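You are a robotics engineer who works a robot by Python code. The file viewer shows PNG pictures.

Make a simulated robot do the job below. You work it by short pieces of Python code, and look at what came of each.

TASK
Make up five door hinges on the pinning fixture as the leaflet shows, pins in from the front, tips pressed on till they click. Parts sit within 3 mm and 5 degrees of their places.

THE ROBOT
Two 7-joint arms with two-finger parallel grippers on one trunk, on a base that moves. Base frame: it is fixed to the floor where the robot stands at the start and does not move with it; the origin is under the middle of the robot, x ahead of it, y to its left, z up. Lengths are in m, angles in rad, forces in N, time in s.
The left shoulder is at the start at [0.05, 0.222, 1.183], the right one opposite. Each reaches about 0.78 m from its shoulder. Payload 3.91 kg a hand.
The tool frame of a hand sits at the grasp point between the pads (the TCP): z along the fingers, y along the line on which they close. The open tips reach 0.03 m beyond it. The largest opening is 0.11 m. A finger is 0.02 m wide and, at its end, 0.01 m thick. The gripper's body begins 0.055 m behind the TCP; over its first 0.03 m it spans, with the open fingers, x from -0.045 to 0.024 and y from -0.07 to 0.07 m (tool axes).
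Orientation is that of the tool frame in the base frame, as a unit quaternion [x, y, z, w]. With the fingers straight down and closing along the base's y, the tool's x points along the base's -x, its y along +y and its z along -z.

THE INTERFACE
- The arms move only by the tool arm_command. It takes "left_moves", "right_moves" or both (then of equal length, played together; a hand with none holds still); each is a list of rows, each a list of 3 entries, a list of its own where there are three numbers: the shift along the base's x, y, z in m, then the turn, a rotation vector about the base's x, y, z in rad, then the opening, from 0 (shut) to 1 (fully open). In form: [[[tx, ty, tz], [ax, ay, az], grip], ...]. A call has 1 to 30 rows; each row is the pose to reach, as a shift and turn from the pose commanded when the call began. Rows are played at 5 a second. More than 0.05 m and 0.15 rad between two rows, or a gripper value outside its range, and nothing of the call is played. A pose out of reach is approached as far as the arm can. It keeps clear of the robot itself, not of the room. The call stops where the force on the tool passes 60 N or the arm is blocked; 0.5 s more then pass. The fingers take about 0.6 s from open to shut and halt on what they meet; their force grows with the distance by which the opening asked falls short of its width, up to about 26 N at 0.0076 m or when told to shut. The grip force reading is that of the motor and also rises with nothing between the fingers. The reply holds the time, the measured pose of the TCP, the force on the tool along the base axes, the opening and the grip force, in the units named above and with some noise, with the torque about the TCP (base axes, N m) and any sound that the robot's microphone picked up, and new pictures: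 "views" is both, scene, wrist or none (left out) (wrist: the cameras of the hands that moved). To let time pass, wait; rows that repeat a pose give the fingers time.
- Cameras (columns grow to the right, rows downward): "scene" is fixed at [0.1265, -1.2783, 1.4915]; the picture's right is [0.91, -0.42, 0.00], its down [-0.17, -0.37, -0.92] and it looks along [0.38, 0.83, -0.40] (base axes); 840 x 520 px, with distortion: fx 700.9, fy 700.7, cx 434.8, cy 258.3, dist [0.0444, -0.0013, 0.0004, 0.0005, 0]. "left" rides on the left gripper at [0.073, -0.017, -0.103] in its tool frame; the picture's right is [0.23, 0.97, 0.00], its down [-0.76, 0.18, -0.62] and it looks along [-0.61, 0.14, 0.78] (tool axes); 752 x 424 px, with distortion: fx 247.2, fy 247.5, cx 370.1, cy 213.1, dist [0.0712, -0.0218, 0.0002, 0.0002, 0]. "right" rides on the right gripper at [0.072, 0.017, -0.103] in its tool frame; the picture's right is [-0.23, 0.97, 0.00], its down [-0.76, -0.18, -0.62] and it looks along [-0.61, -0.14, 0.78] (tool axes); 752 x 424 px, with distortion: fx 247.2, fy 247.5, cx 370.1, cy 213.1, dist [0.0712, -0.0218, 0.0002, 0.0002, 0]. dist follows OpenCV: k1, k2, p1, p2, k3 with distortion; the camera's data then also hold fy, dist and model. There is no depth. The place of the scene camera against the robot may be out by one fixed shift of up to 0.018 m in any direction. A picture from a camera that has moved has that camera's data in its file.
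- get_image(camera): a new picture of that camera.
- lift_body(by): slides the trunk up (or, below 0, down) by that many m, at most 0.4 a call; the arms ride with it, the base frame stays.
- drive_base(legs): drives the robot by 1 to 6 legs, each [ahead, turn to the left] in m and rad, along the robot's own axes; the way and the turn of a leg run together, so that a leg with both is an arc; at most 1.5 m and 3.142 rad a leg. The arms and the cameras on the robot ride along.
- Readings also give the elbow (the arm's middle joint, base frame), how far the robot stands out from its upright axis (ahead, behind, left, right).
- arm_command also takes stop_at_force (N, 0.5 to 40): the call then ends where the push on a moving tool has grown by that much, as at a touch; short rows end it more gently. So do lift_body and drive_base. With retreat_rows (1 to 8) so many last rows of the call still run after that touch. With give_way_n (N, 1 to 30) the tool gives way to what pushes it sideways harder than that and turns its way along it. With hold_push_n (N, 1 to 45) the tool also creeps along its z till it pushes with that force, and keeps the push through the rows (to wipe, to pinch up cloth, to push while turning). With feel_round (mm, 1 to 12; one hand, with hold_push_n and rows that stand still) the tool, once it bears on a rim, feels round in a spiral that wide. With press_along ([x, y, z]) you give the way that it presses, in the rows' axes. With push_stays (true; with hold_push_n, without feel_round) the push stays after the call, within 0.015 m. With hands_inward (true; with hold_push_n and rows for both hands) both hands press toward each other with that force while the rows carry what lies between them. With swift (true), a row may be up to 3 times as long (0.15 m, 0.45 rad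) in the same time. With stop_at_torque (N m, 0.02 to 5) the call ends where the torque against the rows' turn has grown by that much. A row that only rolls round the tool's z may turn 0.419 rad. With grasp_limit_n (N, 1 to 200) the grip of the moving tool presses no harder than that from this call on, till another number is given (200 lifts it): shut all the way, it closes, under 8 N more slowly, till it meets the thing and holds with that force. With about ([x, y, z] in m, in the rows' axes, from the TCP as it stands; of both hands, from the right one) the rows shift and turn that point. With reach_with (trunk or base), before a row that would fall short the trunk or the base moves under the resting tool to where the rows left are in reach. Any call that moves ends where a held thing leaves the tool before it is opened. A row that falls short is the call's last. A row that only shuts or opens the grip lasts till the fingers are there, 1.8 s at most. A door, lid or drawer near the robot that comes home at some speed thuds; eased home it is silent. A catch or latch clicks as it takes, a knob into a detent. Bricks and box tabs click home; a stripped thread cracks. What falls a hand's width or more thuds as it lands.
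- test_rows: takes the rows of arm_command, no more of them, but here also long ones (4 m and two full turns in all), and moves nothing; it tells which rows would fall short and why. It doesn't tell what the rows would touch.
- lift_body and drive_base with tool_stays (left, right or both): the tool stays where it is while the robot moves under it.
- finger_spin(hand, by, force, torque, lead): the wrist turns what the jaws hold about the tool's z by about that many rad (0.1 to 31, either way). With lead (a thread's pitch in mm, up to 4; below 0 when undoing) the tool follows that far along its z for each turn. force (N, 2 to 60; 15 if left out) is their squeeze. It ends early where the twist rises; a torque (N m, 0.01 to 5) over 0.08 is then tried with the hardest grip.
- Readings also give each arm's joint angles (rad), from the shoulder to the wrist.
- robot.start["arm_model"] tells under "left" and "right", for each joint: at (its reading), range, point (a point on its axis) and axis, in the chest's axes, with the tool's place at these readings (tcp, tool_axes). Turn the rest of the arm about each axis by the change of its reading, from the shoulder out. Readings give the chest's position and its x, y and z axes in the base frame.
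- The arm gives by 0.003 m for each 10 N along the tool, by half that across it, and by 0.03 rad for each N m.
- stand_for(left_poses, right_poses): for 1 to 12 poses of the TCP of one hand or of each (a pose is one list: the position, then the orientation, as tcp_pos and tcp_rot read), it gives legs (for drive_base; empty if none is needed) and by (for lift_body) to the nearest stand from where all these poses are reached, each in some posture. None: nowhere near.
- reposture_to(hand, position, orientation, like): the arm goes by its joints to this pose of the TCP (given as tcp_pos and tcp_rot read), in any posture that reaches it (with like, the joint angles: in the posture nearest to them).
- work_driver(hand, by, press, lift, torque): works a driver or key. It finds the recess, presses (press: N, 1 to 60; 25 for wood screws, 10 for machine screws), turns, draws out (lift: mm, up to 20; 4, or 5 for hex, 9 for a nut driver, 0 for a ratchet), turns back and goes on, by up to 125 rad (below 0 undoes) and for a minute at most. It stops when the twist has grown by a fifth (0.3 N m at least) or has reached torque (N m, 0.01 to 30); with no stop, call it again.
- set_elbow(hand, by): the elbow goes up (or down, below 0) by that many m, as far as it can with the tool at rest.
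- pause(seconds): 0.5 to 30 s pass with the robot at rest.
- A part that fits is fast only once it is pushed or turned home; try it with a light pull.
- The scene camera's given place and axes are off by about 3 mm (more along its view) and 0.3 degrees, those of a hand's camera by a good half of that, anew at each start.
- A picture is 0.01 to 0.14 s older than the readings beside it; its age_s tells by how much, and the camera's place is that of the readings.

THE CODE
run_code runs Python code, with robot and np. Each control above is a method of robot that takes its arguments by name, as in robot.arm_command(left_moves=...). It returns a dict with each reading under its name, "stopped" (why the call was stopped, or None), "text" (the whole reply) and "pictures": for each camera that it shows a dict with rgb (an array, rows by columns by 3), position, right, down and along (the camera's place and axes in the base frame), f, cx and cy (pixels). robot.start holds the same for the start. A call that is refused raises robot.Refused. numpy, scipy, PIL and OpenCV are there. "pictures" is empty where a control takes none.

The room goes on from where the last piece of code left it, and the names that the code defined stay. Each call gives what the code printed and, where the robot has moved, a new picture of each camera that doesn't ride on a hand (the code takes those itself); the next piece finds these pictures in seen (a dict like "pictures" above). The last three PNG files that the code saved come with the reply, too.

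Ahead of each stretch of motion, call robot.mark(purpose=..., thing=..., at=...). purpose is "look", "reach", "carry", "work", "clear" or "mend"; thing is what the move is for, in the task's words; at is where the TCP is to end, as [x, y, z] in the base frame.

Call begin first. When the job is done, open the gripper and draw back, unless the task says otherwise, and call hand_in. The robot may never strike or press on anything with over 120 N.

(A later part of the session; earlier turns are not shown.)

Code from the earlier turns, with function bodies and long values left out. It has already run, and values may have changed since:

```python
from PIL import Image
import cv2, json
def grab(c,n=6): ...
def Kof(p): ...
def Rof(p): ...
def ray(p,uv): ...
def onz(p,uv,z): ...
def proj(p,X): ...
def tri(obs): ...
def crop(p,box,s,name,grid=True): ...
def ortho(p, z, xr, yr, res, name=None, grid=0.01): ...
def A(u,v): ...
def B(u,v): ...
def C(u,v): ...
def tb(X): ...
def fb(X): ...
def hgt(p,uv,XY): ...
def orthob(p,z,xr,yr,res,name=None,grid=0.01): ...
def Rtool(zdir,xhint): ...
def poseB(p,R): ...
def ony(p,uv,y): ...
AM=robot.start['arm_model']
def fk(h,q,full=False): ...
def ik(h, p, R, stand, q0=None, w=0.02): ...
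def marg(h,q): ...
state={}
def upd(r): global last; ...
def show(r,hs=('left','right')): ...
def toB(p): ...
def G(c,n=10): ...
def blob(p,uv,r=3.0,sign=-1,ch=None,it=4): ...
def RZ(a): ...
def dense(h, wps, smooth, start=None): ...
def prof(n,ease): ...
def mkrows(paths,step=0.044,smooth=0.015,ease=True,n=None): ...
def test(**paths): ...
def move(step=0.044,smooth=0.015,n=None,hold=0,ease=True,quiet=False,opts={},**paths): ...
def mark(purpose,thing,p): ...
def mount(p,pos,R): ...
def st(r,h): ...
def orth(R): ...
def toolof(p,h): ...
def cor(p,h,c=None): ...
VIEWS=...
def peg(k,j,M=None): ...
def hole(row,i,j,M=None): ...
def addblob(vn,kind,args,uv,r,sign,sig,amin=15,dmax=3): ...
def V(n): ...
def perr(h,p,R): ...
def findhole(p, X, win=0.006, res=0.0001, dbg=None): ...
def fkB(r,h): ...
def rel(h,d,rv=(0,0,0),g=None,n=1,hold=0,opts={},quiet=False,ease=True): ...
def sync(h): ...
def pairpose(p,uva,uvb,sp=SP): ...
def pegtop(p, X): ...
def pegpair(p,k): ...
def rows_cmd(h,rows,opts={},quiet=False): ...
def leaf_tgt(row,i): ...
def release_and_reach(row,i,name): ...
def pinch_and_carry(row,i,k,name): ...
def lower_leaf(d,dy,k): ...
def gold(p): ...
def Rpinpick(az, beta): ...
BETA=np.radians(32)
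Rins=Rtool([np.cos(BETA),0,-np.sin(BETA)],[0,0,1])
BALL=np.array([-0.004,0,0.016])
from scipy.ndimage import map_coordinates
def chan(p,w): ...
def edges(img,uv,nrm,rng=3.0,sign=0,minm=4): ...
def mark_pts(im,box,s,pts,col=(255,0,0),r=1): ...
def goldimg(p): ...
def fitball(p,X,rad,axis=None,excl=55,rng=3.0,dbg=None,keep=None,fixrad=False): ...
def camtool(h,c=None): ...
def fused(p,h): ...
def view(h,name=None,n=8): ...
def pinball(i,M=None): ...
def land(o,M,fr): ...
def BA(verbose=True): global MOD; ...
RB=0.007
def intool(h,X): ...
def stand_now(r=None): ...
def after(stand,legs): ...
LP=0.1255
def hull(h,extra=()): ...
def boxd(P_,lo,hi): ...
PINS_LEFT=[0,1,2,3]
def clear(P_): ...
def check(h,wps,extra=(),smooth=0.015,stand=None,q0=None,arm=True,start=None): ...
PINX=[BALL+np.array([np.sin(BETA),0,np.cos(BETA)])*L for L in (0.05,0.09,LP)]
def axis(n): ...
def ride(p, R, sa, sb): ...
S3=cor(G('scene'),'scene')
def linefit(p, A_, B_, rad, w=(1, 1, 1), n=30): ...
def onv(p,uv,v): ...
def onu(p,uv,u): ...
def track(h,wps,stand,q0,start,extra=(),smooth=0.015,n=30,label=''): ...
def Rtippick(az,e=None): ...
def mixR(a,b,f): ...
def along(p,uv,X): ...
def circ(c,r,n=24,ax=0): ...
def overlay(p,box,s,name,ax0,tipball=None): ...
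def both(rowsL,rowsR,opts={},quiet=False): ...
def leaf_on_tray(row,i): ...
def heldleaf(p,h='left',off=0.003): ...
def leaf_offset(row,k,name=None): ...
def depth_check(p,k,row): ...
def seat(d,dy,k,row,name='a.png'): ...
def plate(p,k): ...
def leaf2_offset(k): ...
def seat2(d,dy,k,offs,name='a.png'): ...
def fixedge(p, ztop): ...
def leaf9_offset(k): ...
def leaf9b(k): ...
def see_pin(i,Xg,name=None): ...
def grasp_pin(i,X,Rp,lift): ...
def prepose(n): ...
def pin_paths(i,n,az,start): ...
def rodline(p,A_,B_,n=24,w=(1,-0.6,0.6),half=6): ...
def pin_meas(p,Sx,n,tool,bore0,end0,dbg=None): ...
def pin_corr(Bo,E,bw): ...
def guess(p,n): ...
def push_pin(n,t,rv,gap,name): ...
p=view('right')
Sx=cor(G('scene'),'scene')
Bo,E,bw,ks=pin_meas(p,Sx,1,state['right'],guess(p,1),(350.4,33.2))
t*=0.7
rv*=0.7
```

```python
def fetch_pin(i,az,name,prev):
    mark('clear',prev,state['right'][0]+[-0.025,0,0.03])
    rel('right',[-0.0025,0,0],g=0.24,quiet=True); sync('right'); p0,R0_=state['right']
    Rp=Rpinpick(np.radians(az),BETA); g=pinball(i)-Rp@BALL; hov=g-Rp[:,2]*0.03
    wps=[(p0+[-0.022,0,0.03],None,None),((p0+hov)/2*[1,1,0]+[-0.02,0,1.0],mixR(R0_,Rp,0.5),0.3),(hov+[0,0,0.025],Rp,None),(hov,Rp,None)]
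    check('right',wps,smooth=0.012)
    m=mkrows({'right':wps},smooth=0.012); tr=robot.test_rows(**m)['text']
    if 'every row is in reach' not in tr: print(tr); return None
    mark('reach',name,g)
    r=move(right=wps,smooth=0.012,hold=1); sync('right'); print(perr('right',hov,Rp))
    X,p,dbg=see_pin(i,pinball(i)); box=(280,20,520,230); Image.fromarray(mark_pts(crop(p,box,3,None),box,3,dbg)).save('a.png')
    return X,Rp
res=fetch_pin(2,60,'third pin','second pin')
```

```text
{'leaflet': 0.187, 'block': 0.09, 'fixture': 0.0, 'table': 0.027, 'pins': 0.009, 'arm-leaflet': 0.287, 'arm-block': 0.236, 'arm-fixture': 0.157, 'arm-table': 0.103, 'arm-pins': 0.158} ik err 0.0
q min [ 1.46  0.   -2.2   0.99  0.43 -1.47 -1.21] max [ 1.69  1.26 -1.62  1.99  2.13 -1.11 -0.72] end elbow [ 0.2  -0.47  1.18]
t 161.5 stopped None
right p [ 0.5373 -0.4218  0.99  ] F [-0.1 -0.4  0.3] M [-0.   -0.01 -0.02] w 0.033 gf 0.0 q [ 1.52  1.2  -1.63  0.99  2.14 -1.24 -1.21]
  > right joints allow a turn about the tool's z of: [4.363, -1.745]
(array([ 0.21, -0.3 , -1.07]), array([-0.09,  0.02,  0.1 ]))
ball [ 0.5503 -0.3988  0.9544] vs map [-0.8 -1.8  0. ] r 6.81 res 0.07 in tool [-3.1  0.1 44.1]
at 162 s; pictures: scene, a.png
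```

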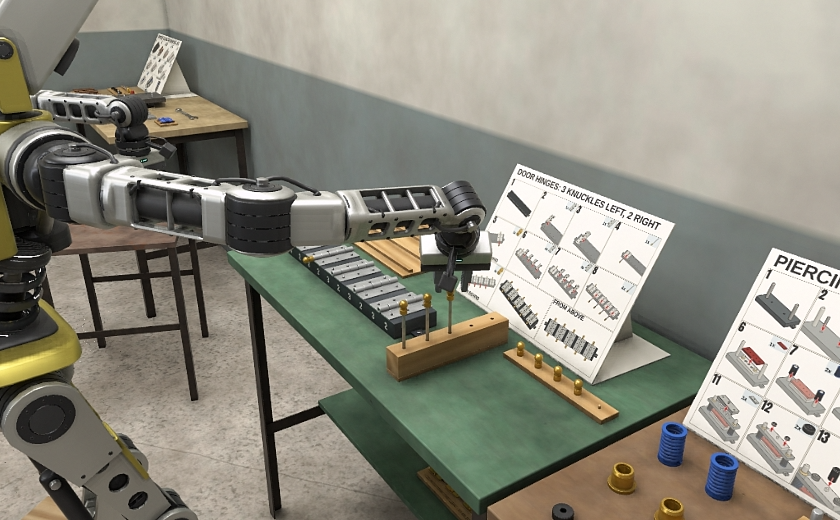

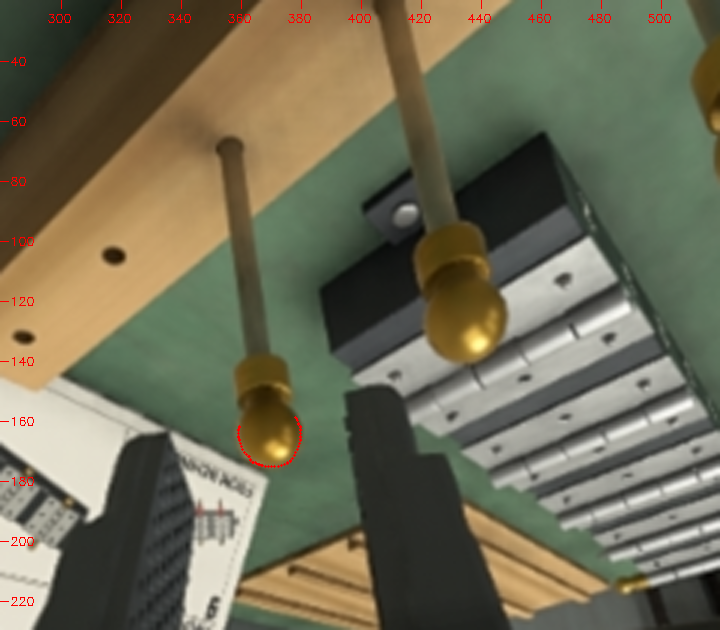

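```python
def see_pin(i,Xg,name=None):
    p=view('right',name); dbg=[]
    uv,al,res,d=fitball(p,Xg,RB,excl=65,rng=6,dbg=dbg,fixrad=True); uv,al,res,d=fitball(p,along(p,uv,Xg),RB,excl=65,rng=2.5,dbg=dbg)
    X=p['position']+d*((pinball(i)-p['position'])@d); print('ball',X,'vs map',((X-pinball(i))*1000).round(1),'r',round(np.sin(al)*np.linalg.norm(X-p['position'])*1000,2),'res',round(res,2),'in tool',(intool('right',X)*1000).round(1))
    return X,p,dbg
def grasp_pin(i,X,Rp):
    g=X-Rp@BALL
    move(right=[(g,Rp,0.26)],step=0.018,hold=1,quiet=True); sync('right')
    X2,p,dbg=see_pin(i,state['right'][0]+Rp@BALL)
    e=intool('right',X2)-BALL
    if np.abs(e).max()>0.004: print('OFF',e); return None
    s=state['right'][1]@(e*[0.4,1,0.4])
    r=rows_cmd('right',[(s,[0,0,0],0.2),(s,[0,0,0],0.0),(s,[0,0,0],0.0)],quiet=True); sync('right')
    print('width',r['right_width'],'F',tb(np.array(r['right_wrist_force'])).round(1))
    if not 0.012<r['right_width']<0.0145: return None
    if i in PINS_LEFT: PINS_LEFT.remove(i)
    return True
def carry_pin(n,name):
    p0,R0_=state['right']; pre=prepose(n); top=p0+[0,0,0.06]
    wps=[(top+[0,0.003,0.025],None,None),(p0*[0.6,0.6,0]+pre*[0.4,0.4,0]+[0,0.03,1.045],mixR(R0_,Rins,0.42),None),(pre*0.9+p0*0.1+[0,0,0.025],mixR(R0_,Rins,0.94),None),(pre,Rins,None)]
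    check('right',wps,PINX,smooth=0.012,start=(top,R0_))
    state['right']=(top,R0_); m=mkrows({'right':wps},smooth=0.012)['right_moves']; state['right']=(p0,R0_)
    up=fb(top-p0); rows=[[(up*f).tolist(),[0,0,0],0.0] for f in (0.15,0.42,0.72,1.0)]+[[(np.array(a)+up).tolist(),b,c] for a,b,c in m]; rows.append(rows[-1])
    tr=robot.test_rows(right_moves=rows)['text']; print(len(rows),tr)
    if 'every row is in reach' not in tr: return False
    mark('carry',name,pre)
    r=upd(robot.arm_command(right_moves=rows)); show(r,('right',)); sync('right'); print(perr('right',pre,Rins)); return True
def end_guess(p):
    g=cv2.GaussianBlur(p['rgb'].astype(float).mean(2),(0,0),0.8); xs=np.arange(340,366); x=xs[g[52,xs].argmax()]
    y=52
    while y>20 and g[y,int(round(x-0.11*(52-y)))]>0.55*g[52,x]: y-=1
    return np.array([x-0.11*(52-y),y+0.5])
def look_pin(n):
    p=view('right'); Sx=cor(G('scene'),'scene'); crop(p,(300,0,400,70),10,'a.png')
    c=proj(Sx,axis(n)-[0.07,0,0])[0].astype(int); crop(Sx,(c[0]-50,c[1]-25,c[0]+50,c[1]+25),10,'c.png')
    return p,Sx
X,Rp=res; X=see_pin(2,pinball(2))[0]
if grasp_pin(2,X,Rp) and carry_pin(2,'third pin'):
    p,Sx=look_pin(2); print(guess(p,2),end_guess(p))
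    Bo,E,bw,ks=pin_meas(p,Sx,2,state['right'],guess(p,2),end_guess(p))
```

```text
ball [ 0.5512 -0.3977  0.9536] vs map [ 0.1 -0.7 -0.8] r 6.88 res 0.09 in tool [-3.9 -0.1 45.6]
ball [ 0.5513 -0.3976  0.9536] vs map [ 0.2 -0.7 -0.8] r 6.77 res 0.13 in tool [-3.6  0.1 16.6]
width 0.0129 F [ 0.8  0.6 -0.4]
{'leaflet': 0.164, 'block': 0.018, 'fixture': 0.008, 'table': 0.026, 'pins': 0.037, 'arm-leaflet': 0.297, 'arm-block': 0.237, 'arm-fixture': 0.238, 'arm-table': 0.178, 'arm-pins': 0.181} ik err 0.0
q min [ 1.37  0.28 -2.23  1.    0.21 -1.76 -1.14] max [ 1.75  1.27 -1.61  2.28  2.09 -1.22 -0.75] end elbow [ 0.32 -0.25  1.12]
26 every row is in reach
t 169.2 stopped None
right p [ 0.3533 -0.0356  0.8747] F [-0.   0.3 -0.9] M [-0.02  0.02  0.01] w 0.0129 gf 26.5 q [ 1.39  0.26 -2.25  2.09  0.23 -1.76 -0.8 ]
  > right joints allow a turn about the tool's z of: [5.061, -2.618]
(array([ 0.7 , -0.02,  1.38]), array([ 0.28,  0.02, -0.03]))
[347.  25.] [347.47  29.5 ]
px bore [346.68  25.35] end [348.36  30.45] ball [369.37 187.22]
bore [ 0.4975 -0.034   0.8623] end [ 0.4913 -0.0348  0.8628] ball [ 0.3658 -0.0348  0.8627] yaw/pitch deg [-0.01  0.05] | scene: end z 0.8611 pitch -0.64
at 169 s; pictures: scene, a.png, c.png
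```

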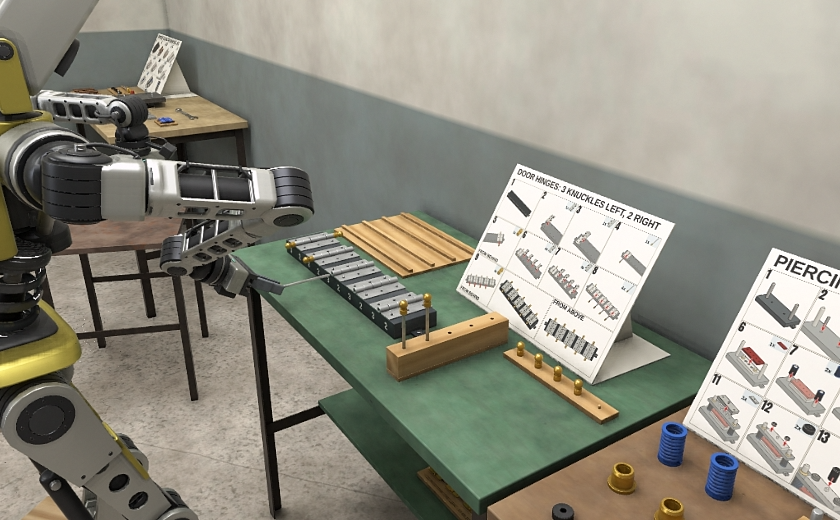

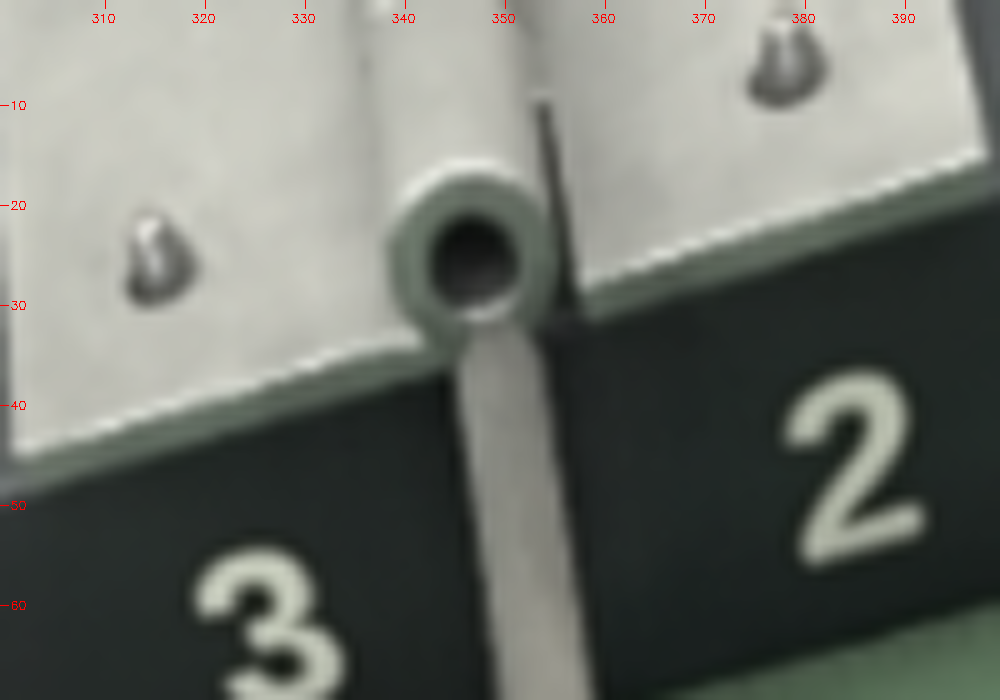

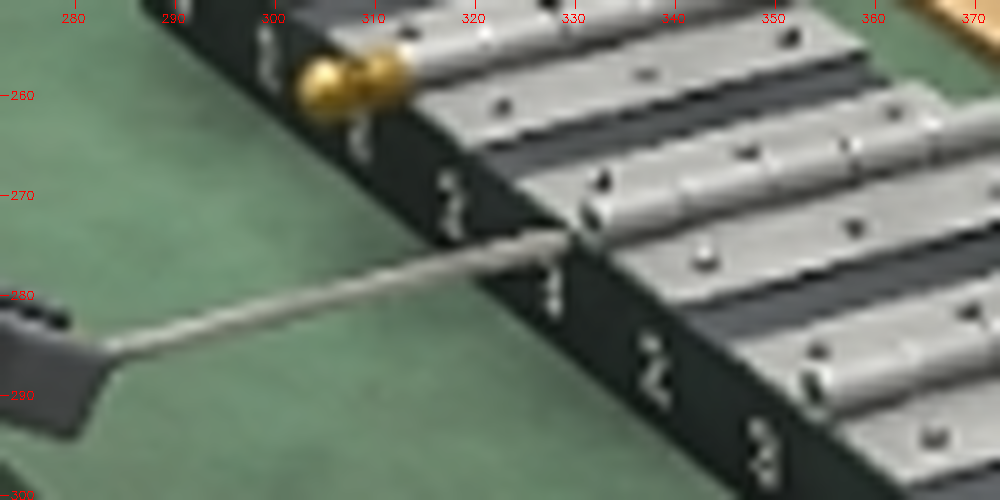

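```python
E2=E.copy(); E2[2]=0.8615
t,rv=pin_corr(Bo,E2,bw); print(t*1000,np.degrees(rv))
r=push_pin(2,t*[1,0.8,0.7],rv*0.7,Bo[0]-E[0]-0.0007,'third pin')
```

```text
[ 0.      0.775  -0.9087] [ 0.     -0.5395  0.0096]
t 174.7 stopped None
right p [ 0.4698 -0.0349  0.873 ] F [-4.8 -1.2  0.6] M [-0.02  0.06 -0.01] w 0.0129 gf 25.5 q [ 1.44  0.36 -2.17  1.79  0.24 -1.39 -0.99]
  > right joints allow a turn about the tool's z of: [5.411, -2.269]
pushed 116.5 of 115.7 collar face at 0.4965
at 175 s; pictures: scene, b.png
```

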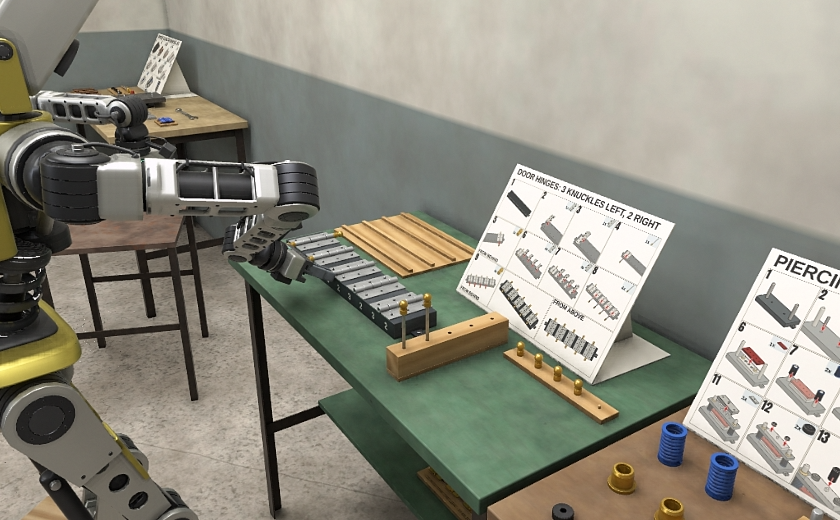

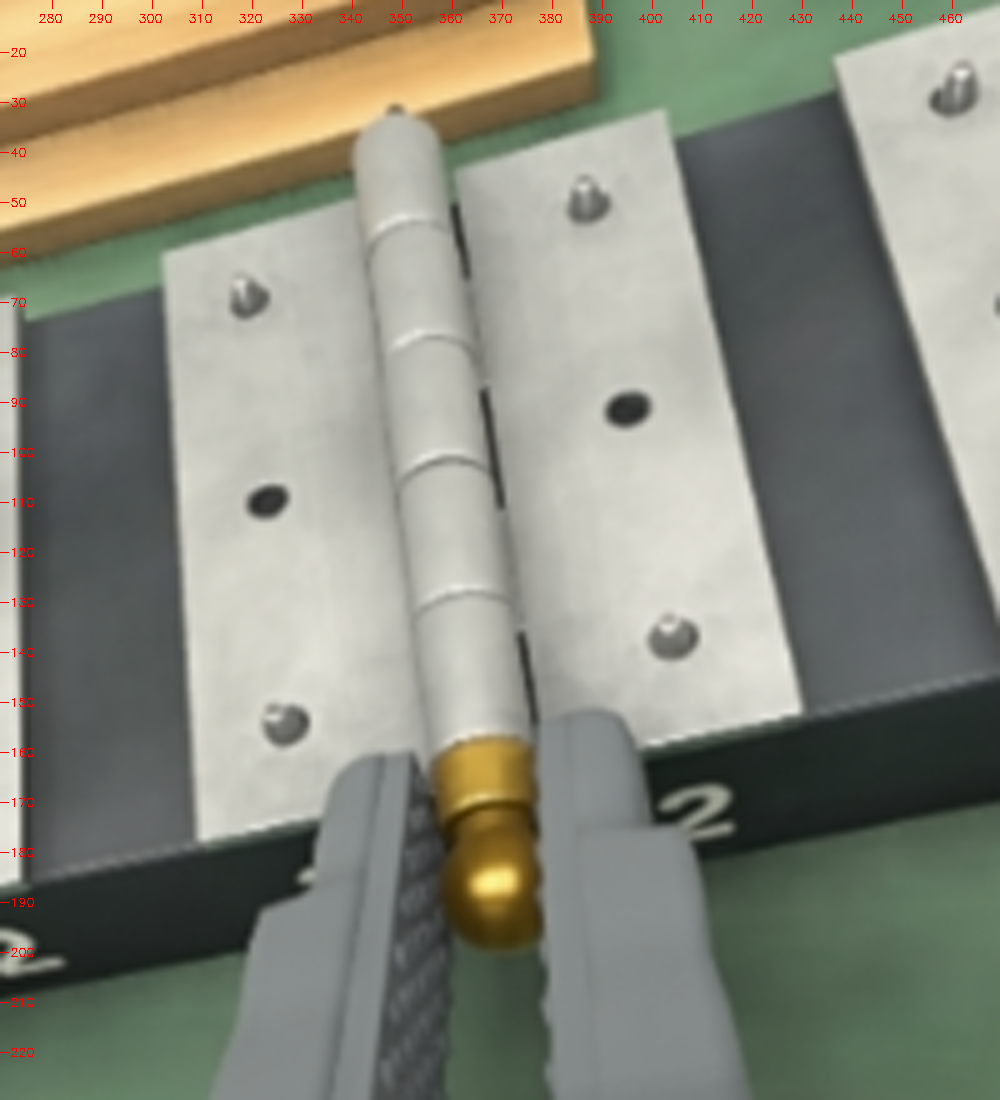

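```python
def prepose(n): return axis(n)+[-0.05-0.0115-LP,0,0.0008]-Rins@BALL
res=fetch_pin(1,75,'fourth pin','third pin')
if res and grasp_pin(1,*res) and carry_pin(3,'fourth pin'):
    p,Sx=look_pin(3); print(guess(p,3),end_guess(p))
    Bo,E,bw,ks=pin_meas(p,Sx,3,state['right'],guess(p,3),end_guess(p))
```

```text
{'leaflet': 0.223, 'block': 0.09, 'fixture': 0.0, 'table': 0.027, 'pins': 0.013, 'arm-leaflet': 0.301, 'arm-block': 0.24, 'arm-fixture': 0.158, 'arm-table': 0.106, 'arm-pins': 0.164} ik err 0.0
q min [ 1.44  0.36 -2.17  1.06  0.24 -1.46 -1.45] max [ 1.73  1.33 -1.71  2.11  2.2  -1.15 -0.92] end elbow [ 0.19 -0.49  1.18]
t 180.0 stopped None
right p [ 0.497 -0.424  0.991] F [-0.3 -0.7 -0.2] M [-0.05  0.01 -0.01] w 0.033 gf 0.0 q [ 1.54  1.26 -1.68  1.04  2.19 -1.37 -1.46]
  > right joints allow a turn about the tool's z of: [4.538, -1.571]
(array([ 1.42, -0.2 , -0.7 ]), array([ 0.02, -0.04,  0.2 ]))
ball [ 0.5039 -0.3972  0.9542] vs map [ 0.7 -0.4 -0.3] r 6.87 res 0.11 in tool [-3.9  0.6 45.4]
ball [ 0.5032 -0.3969  0.9542] vs map [-0.  -0.1 -0.2] r 6.78 res 0.12 in tool [-3.6 -2.  15.5]
width 0.0131 F [0.2 0.5 0.4]
{'leaflet': 0.208, 'block': 0.018, 'fixture': 0.011, 'table': 0.027, 'pins': 0.038, 'arm-leaflet': 0.315, 'arm-block': 0.212, 'arm-fixture': 0.255, 'arm-table': 0.18, 'arm-pins': 0.162} ik err 0.0
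q min [ 1.26  0.71 -2.23  1.1  -0.13 -1.67 -1.37] max [ 1.8   1.36 -1.7   2.41  2.17 -1.24 -0.97] end elbow [ 0.28 -0.37  1.11]
24 every row is in reach
t 186.8 stopped None
right p [ 0.349  -0.1354  0.8722] F [ 0.4  0.  -1. ] M [ 0.01  0.02 -0.04] w 0.0131 gf 25.4 q [ 1.23  0.75 -2.18  2.29 -0.14 -1.66 -1.03]
  > right joints allow a turn about the tool's z of: [5.585, -2.269]
(array([ 0.77, -0.28,  0.27]), array([-0.02,  0.14, -0.02]))
[345.  19.] [350.69  31.5 ]
px bore [345.62  19.11] end [349.17  32.4 ] ball [369.56 188.32]
bore [ 0.4975 -0.1344  0.8624] end [ 0.4872 -0.1354  0.86  ] ball [ 0.3617 -0.1351  0.8609] yaw/pitch deg [-0.12 -0.42] | scene: end z 0.8597 pitch -0.92
at 187 s; pictures: scene, a.png, c.png
```

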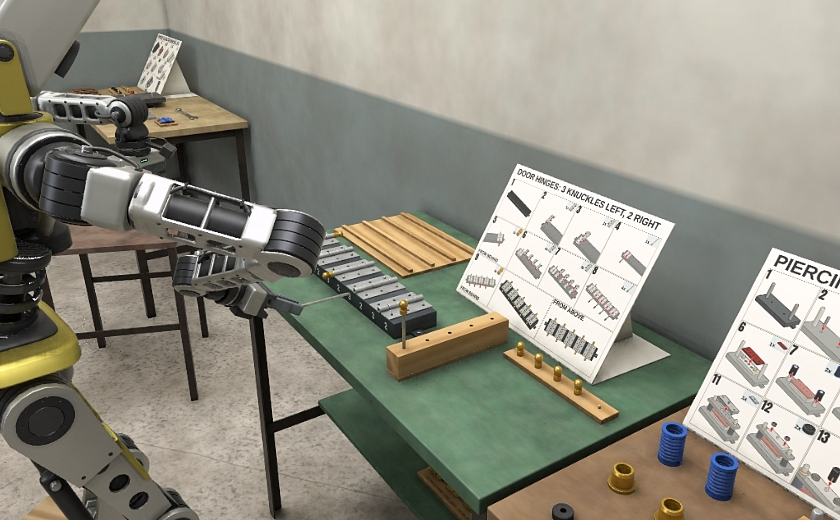

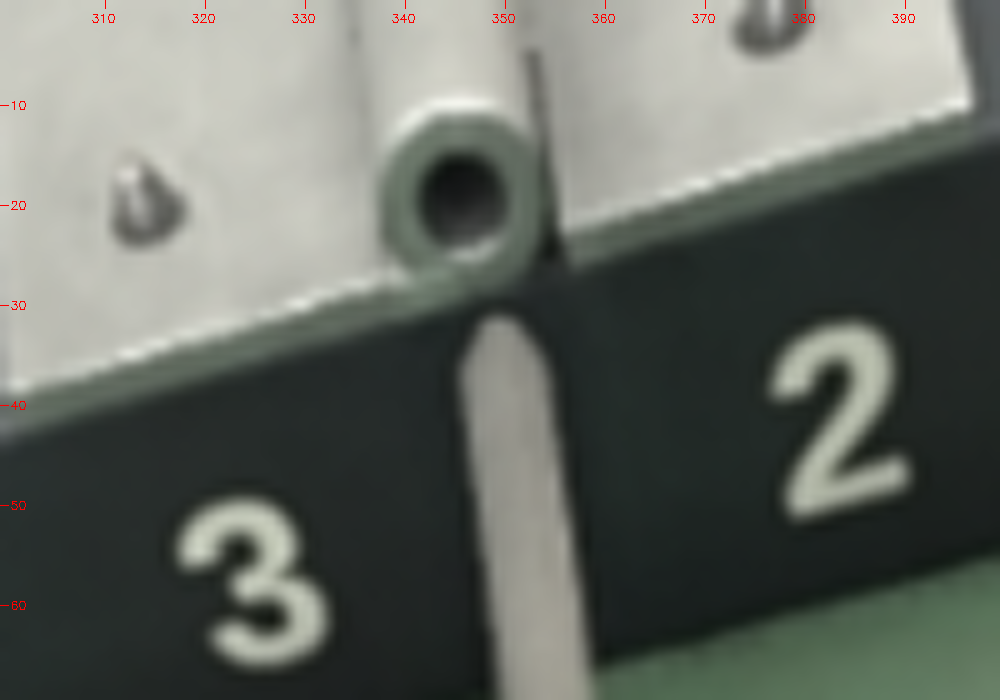

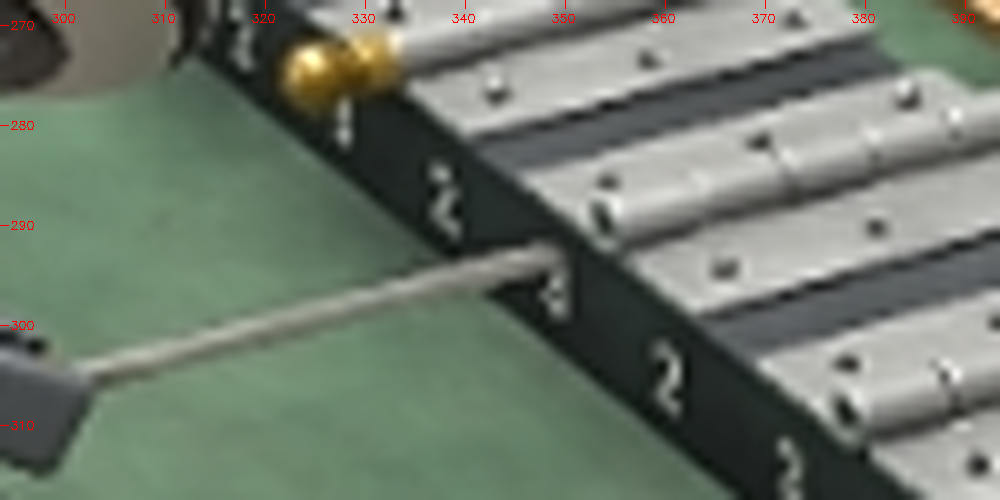

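```python
t,rv=pin_corr(Bo,E,bw); print(t*1000,np.degrees(rv))
r=push_pin(3,t*[1,0.8,0.9],rv,Bo[0]-E[0]-0.0005,'fourth pin')
```

```text
[0.     0.6547 1.0561] [ 0.     -0.4201  0.1225]
t 192.2 stopped None
right p [ 0.4699 -0.1348  0.8732] F [-3.4  0.2 -0.1] M [-0.05  0.03  0.06] w 0.0131 gf 25.6 q [ 1.35  0.74 -2.09  1.96  0.03 -1.28 -1.12]
  > right joints allow a turn about the tool's z of: [5.76, -2.269]
pushed 120.3 of 119.9 collar face at 0.4968
at 192 s; pictures: scene, b.png
```

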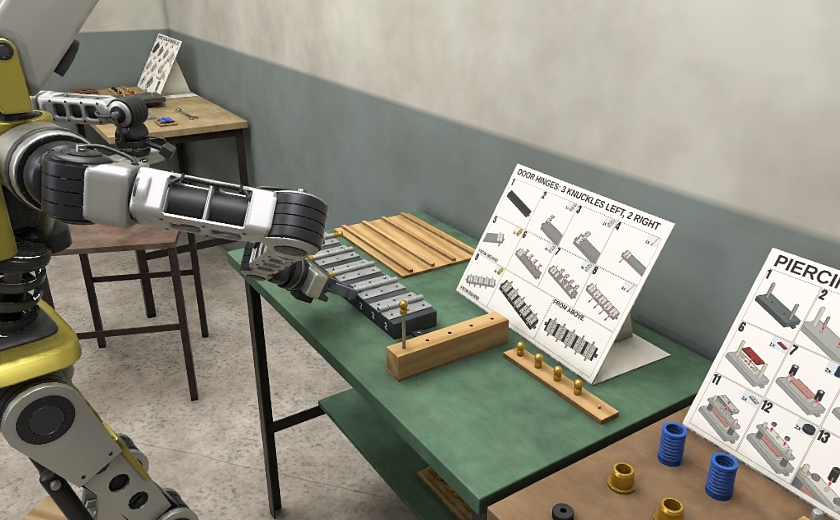

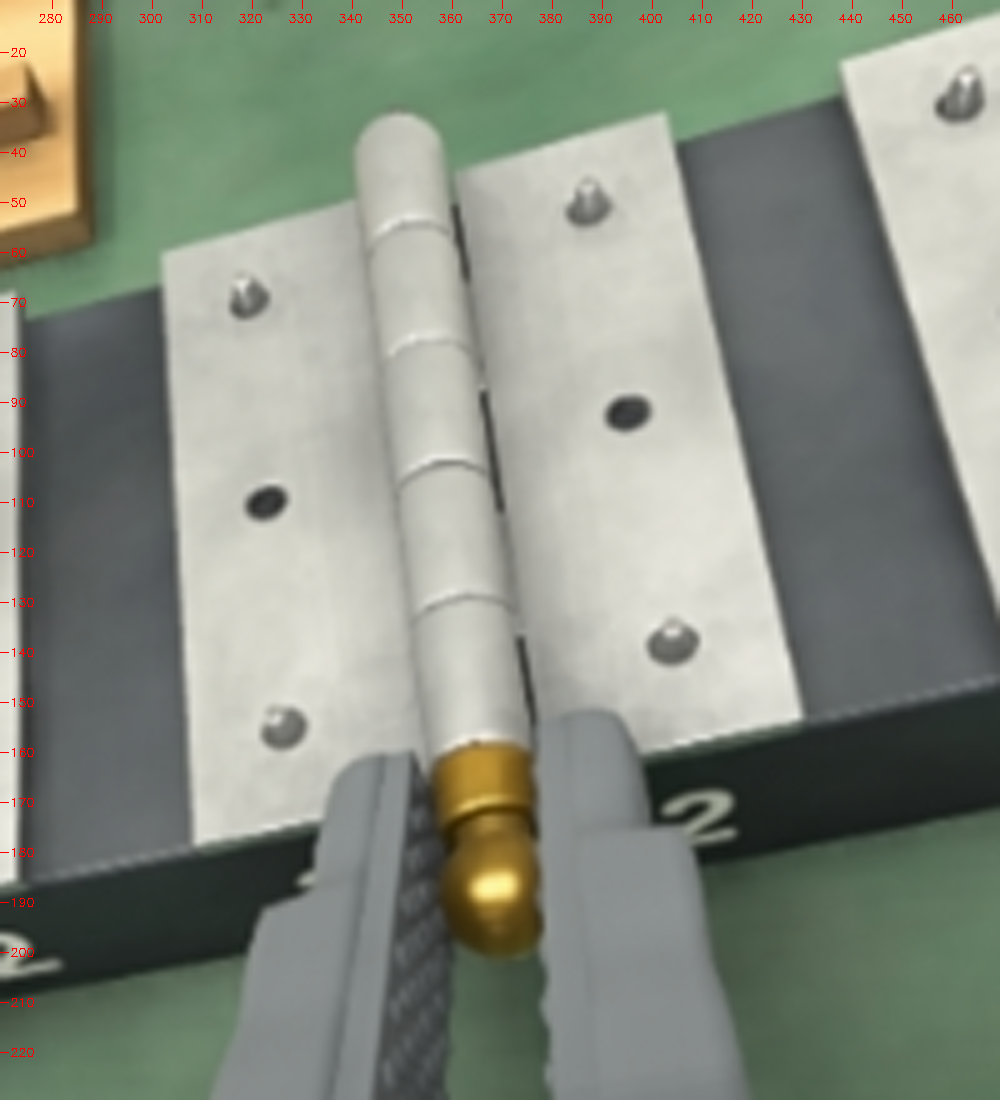

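```python
res=fetch_pin(0,90,'fifth pin','fourth pin')
if res and grasp_pin(0,*res) and carry_pin(4,'fifth pin'):
    p,Sx=look_pin(4); print(guess(p,4),end_guess(p))
    Bo,E,bw,ks=pin_meas(p,Sx,4,state['right'],guess(p,4),end_guess(p))
```

```text
{'leaflet': 0.218, 'block': 0.09, 'fixture': 0.0, 'table': 0.026, 'pins': 0.02, 'arm-leaflet': 0.314, 'arm-block': 0.193, 'arm-fixture': 0.157, 'arm-table': 0.104, 'arm-pins': 0.155} ik err 0.0
q min [ 1.35  0.74 -2.09  1.12  0.02 -1.53 -1.68] max [ 1.73  1.41 -1.73  2.2   2.2  -1.16 -1.11] end elbow [ 0.17 -0.49  1.19]
t 197.3 stopped None
right p [ 0.4574 -0.4276  0.9915] F [ 0.2 -0.3 -0.3] M [ 0.02 -0.01 -0.03] w 0.0331 gf 0.0 q [ 1.59  1.32 -1.74  1.11  2.2  -1.49 -1.68]
  > right joints allow a turn about the tool's z of: [4.712, -1.222]
(array([ 1.76, -2.54, -0.1 ]), array([-0.13, -0.06, -0.01]))
ball [ 0.4562 -0.3969  0.9542] vs map [ 1.  -0.3 -0.3] r 7.05 res 0.17 in tool [-6.   0.8 47.3]
ball [ 0.4557 -0.3968  0.9541] vs map [ 0.5 -0.2 -0.3] r 6.83 res 0.17 in tool [-1.1 -0.2 15.1]
width 0.0131 F [ 0.4 -0.1  0.5]
{'leaflet': 0.218, 'block': 0.018, 'fixture': 0.011, 'table': 0.027, 'pins': 1.0, 'arm-leaflet': 0.332, 'arm-block': 0.232, 'arm-fixture': 0.267, 'arm-table': 0.18, 'arm-pins': 0.94} ik err 0.0
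q min [ 1.14  1.21 -2.15  1.2  -0.39 -1.58 -1.56] max [ 1.77  1.51 -1.65  2.45  2.16 -1.14 -1.12] end elbow [ 0.18 -0.48  1.13]
23 every row is in reach
t 204.3 stopped None
right p [ 0.3477 -0.2364  0.8712] F [ 0.1  0.5 -1.3] M [ 0.    0.01 -0.02] w 0.0131 gf 26.4 q [ 1.15  1.21 -2.16  2.35 -0.38 -1.33 -1.12]
  > right joints allow a turn about the tool's z of: [4.363, -2.094]
(array([-0.78, -0.29, -0.48]), array([-0.07,  0.29,  0.24]))
[346.  16.] [350.58  30.5 ]
px bore [346.57  16.29] end [349.04  30.85] ball [369.05 185.32]
bore [ 0.4974 -0.2348  0.8619] end [ 0.4872 -0.2348  0.8588] ball [ 0.3617 -0.2351  0.8608] yaw/pitch deg [ 0.13 -0.92] | scene: end z 0.8586 pitch -1.8
at 204 s; pictures: scene, a.png, c.png
```

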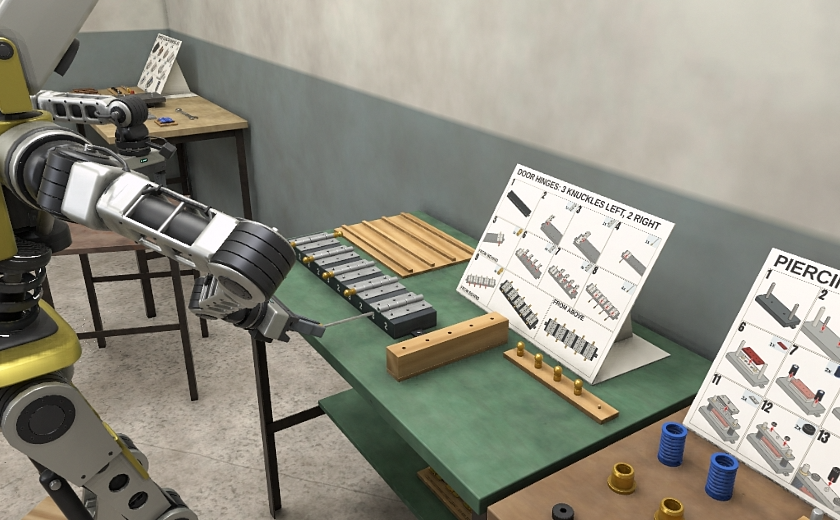

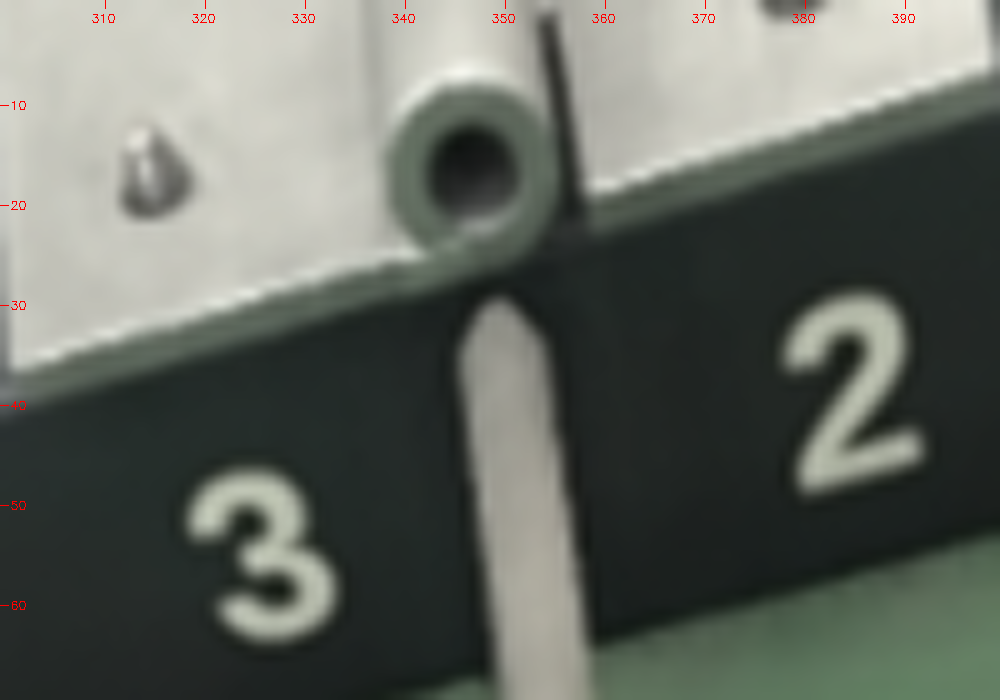

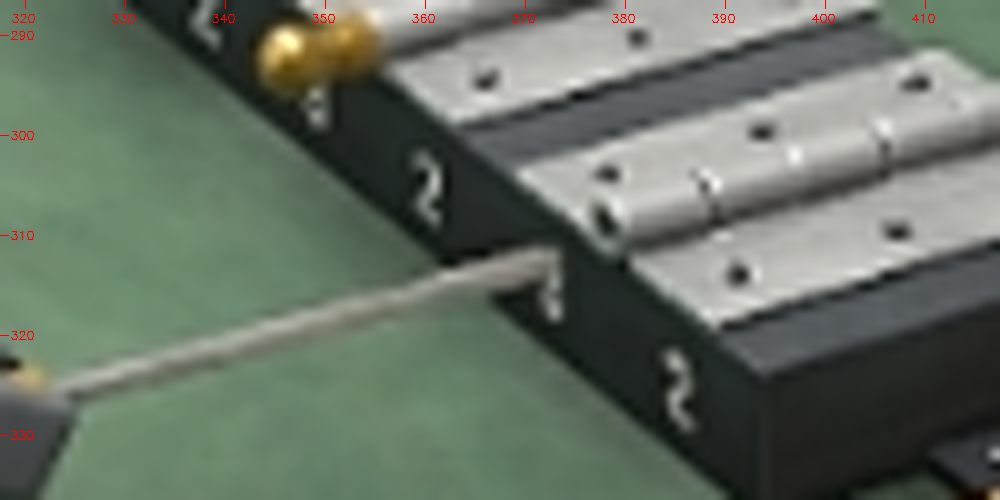

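```python
bw2=bw+[0,0,0.0004]; t,rv=pin_corr(Bo,E,bw2); print(t*1000,np.degrees(rv))
r=push_pin(4,t*[1,0.6,1],rv,Bo[0]-E[0]-0.0005,'fifth pin')
```

```text
[ 0.      0.3287 -0.0317] [ 0.     -1.0982 -0.1328]
t 210.4 stopped stopped in row 26 (right hand): the force on the tool changed by as much as was asked; the commanded pose now lies on the row's line, as far along as the tool got
right p [ 0.4682 -0.2349  0.8725] F [-2.3  0.5 -1.1] M [0.03 0.05 0.01] w 0.0131 gf 26.4 q [ 1.28  1.08 -2.04  2.01 -0.13 -1.06 -1.18]
  > right joints allow a turn about the tool's z of: [6.109, -2.094]
  > stopped in row 26 (right hand): the force on the tool changed by as much as was asked; the commanded pose now lies on the row's line, as far along as the tool got
pushed 120.6 of 119.9 collar face at 0.4956
at 210 s; pictures: scene, b.png
```

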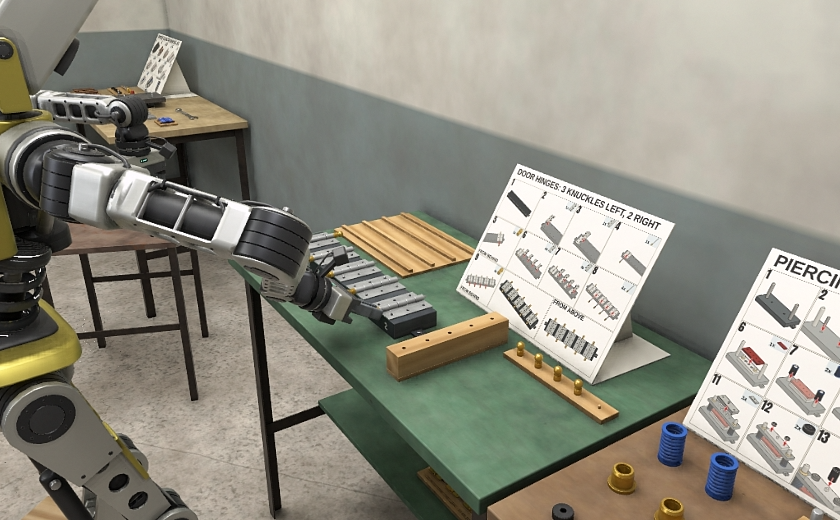

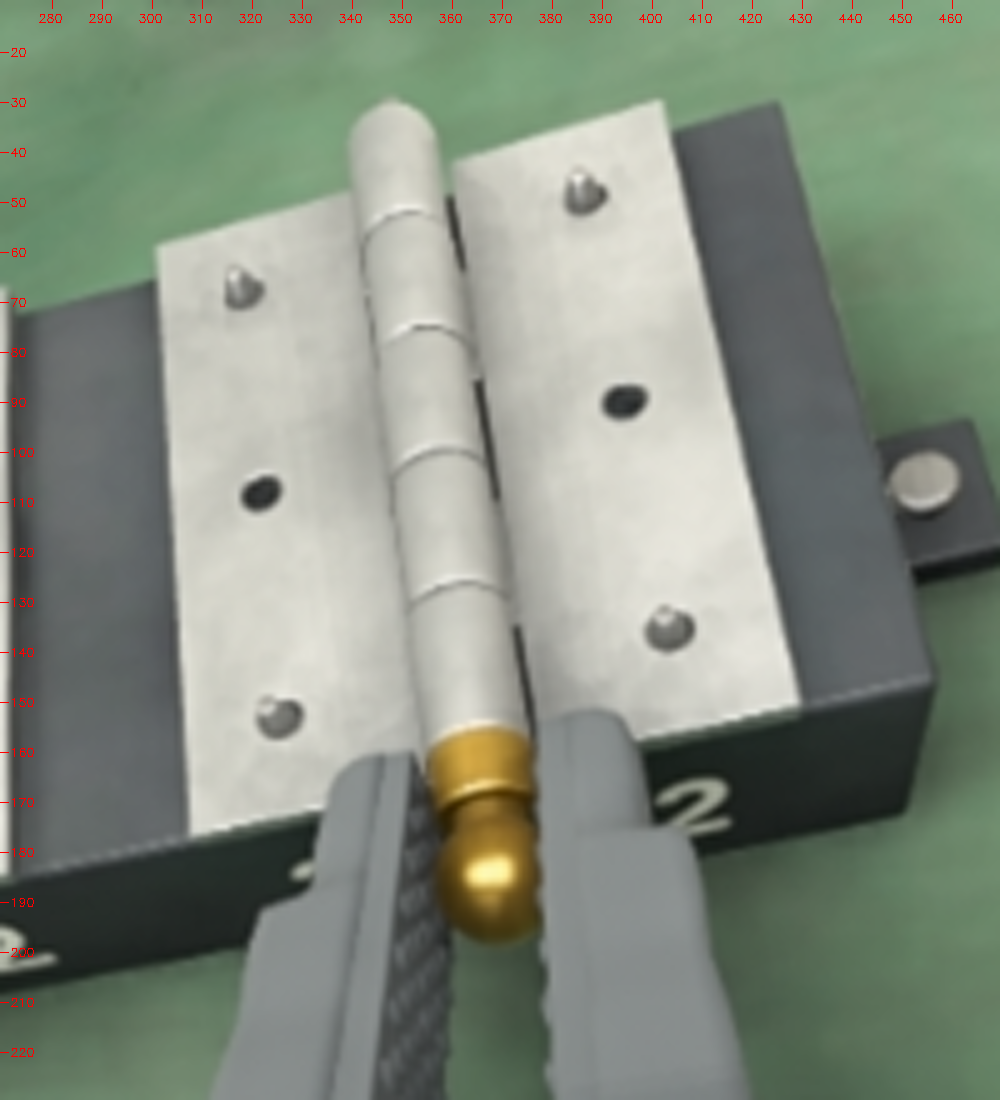

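```python
print(last['left_joint angles'],last['right_joint angles'],stand_now())
print(AM['left']['range'],AM['right']['range'])
sc=cor(G('scene'),'scene'); Image.fromarray(sc['rgb'].astype(np.uint8)).save('sc.png')
pr=view('right'); Image.fromarray(pr['rgb'].astype(np.uint8)).save('r.png')
```

```text
[1.438, 1.323, -1.466, 2.34, -1.607, 1.576, -0.258] [1.285, 1.084, -2.044, 2.007, -0.134, -1.056, -1.18] (np.float64(-0.05240256339964447), np.float64(-0.01720178331296619), np.float64(0.1644133216735569), np.float64(1.1882))
[[-1.15192, 2.96706], [-0.40143, 2.56563], [-2.56563, 2.56563], [0.03491, 2.51327], [-2.86234, 2.86234], [-2.00713, 2.00713], [-3.00197, 3.00197]] [[-1.15192, 2.96706], [-0.40143, 2.56563], [-2.56563, 2.56563], [0.03491, 2.51327], [-2.86234, 2.86234], [-2.00713, 2.00713], [-3.00197, 3.00197]]
at 210 s; pictures: sc.png, r.png
```

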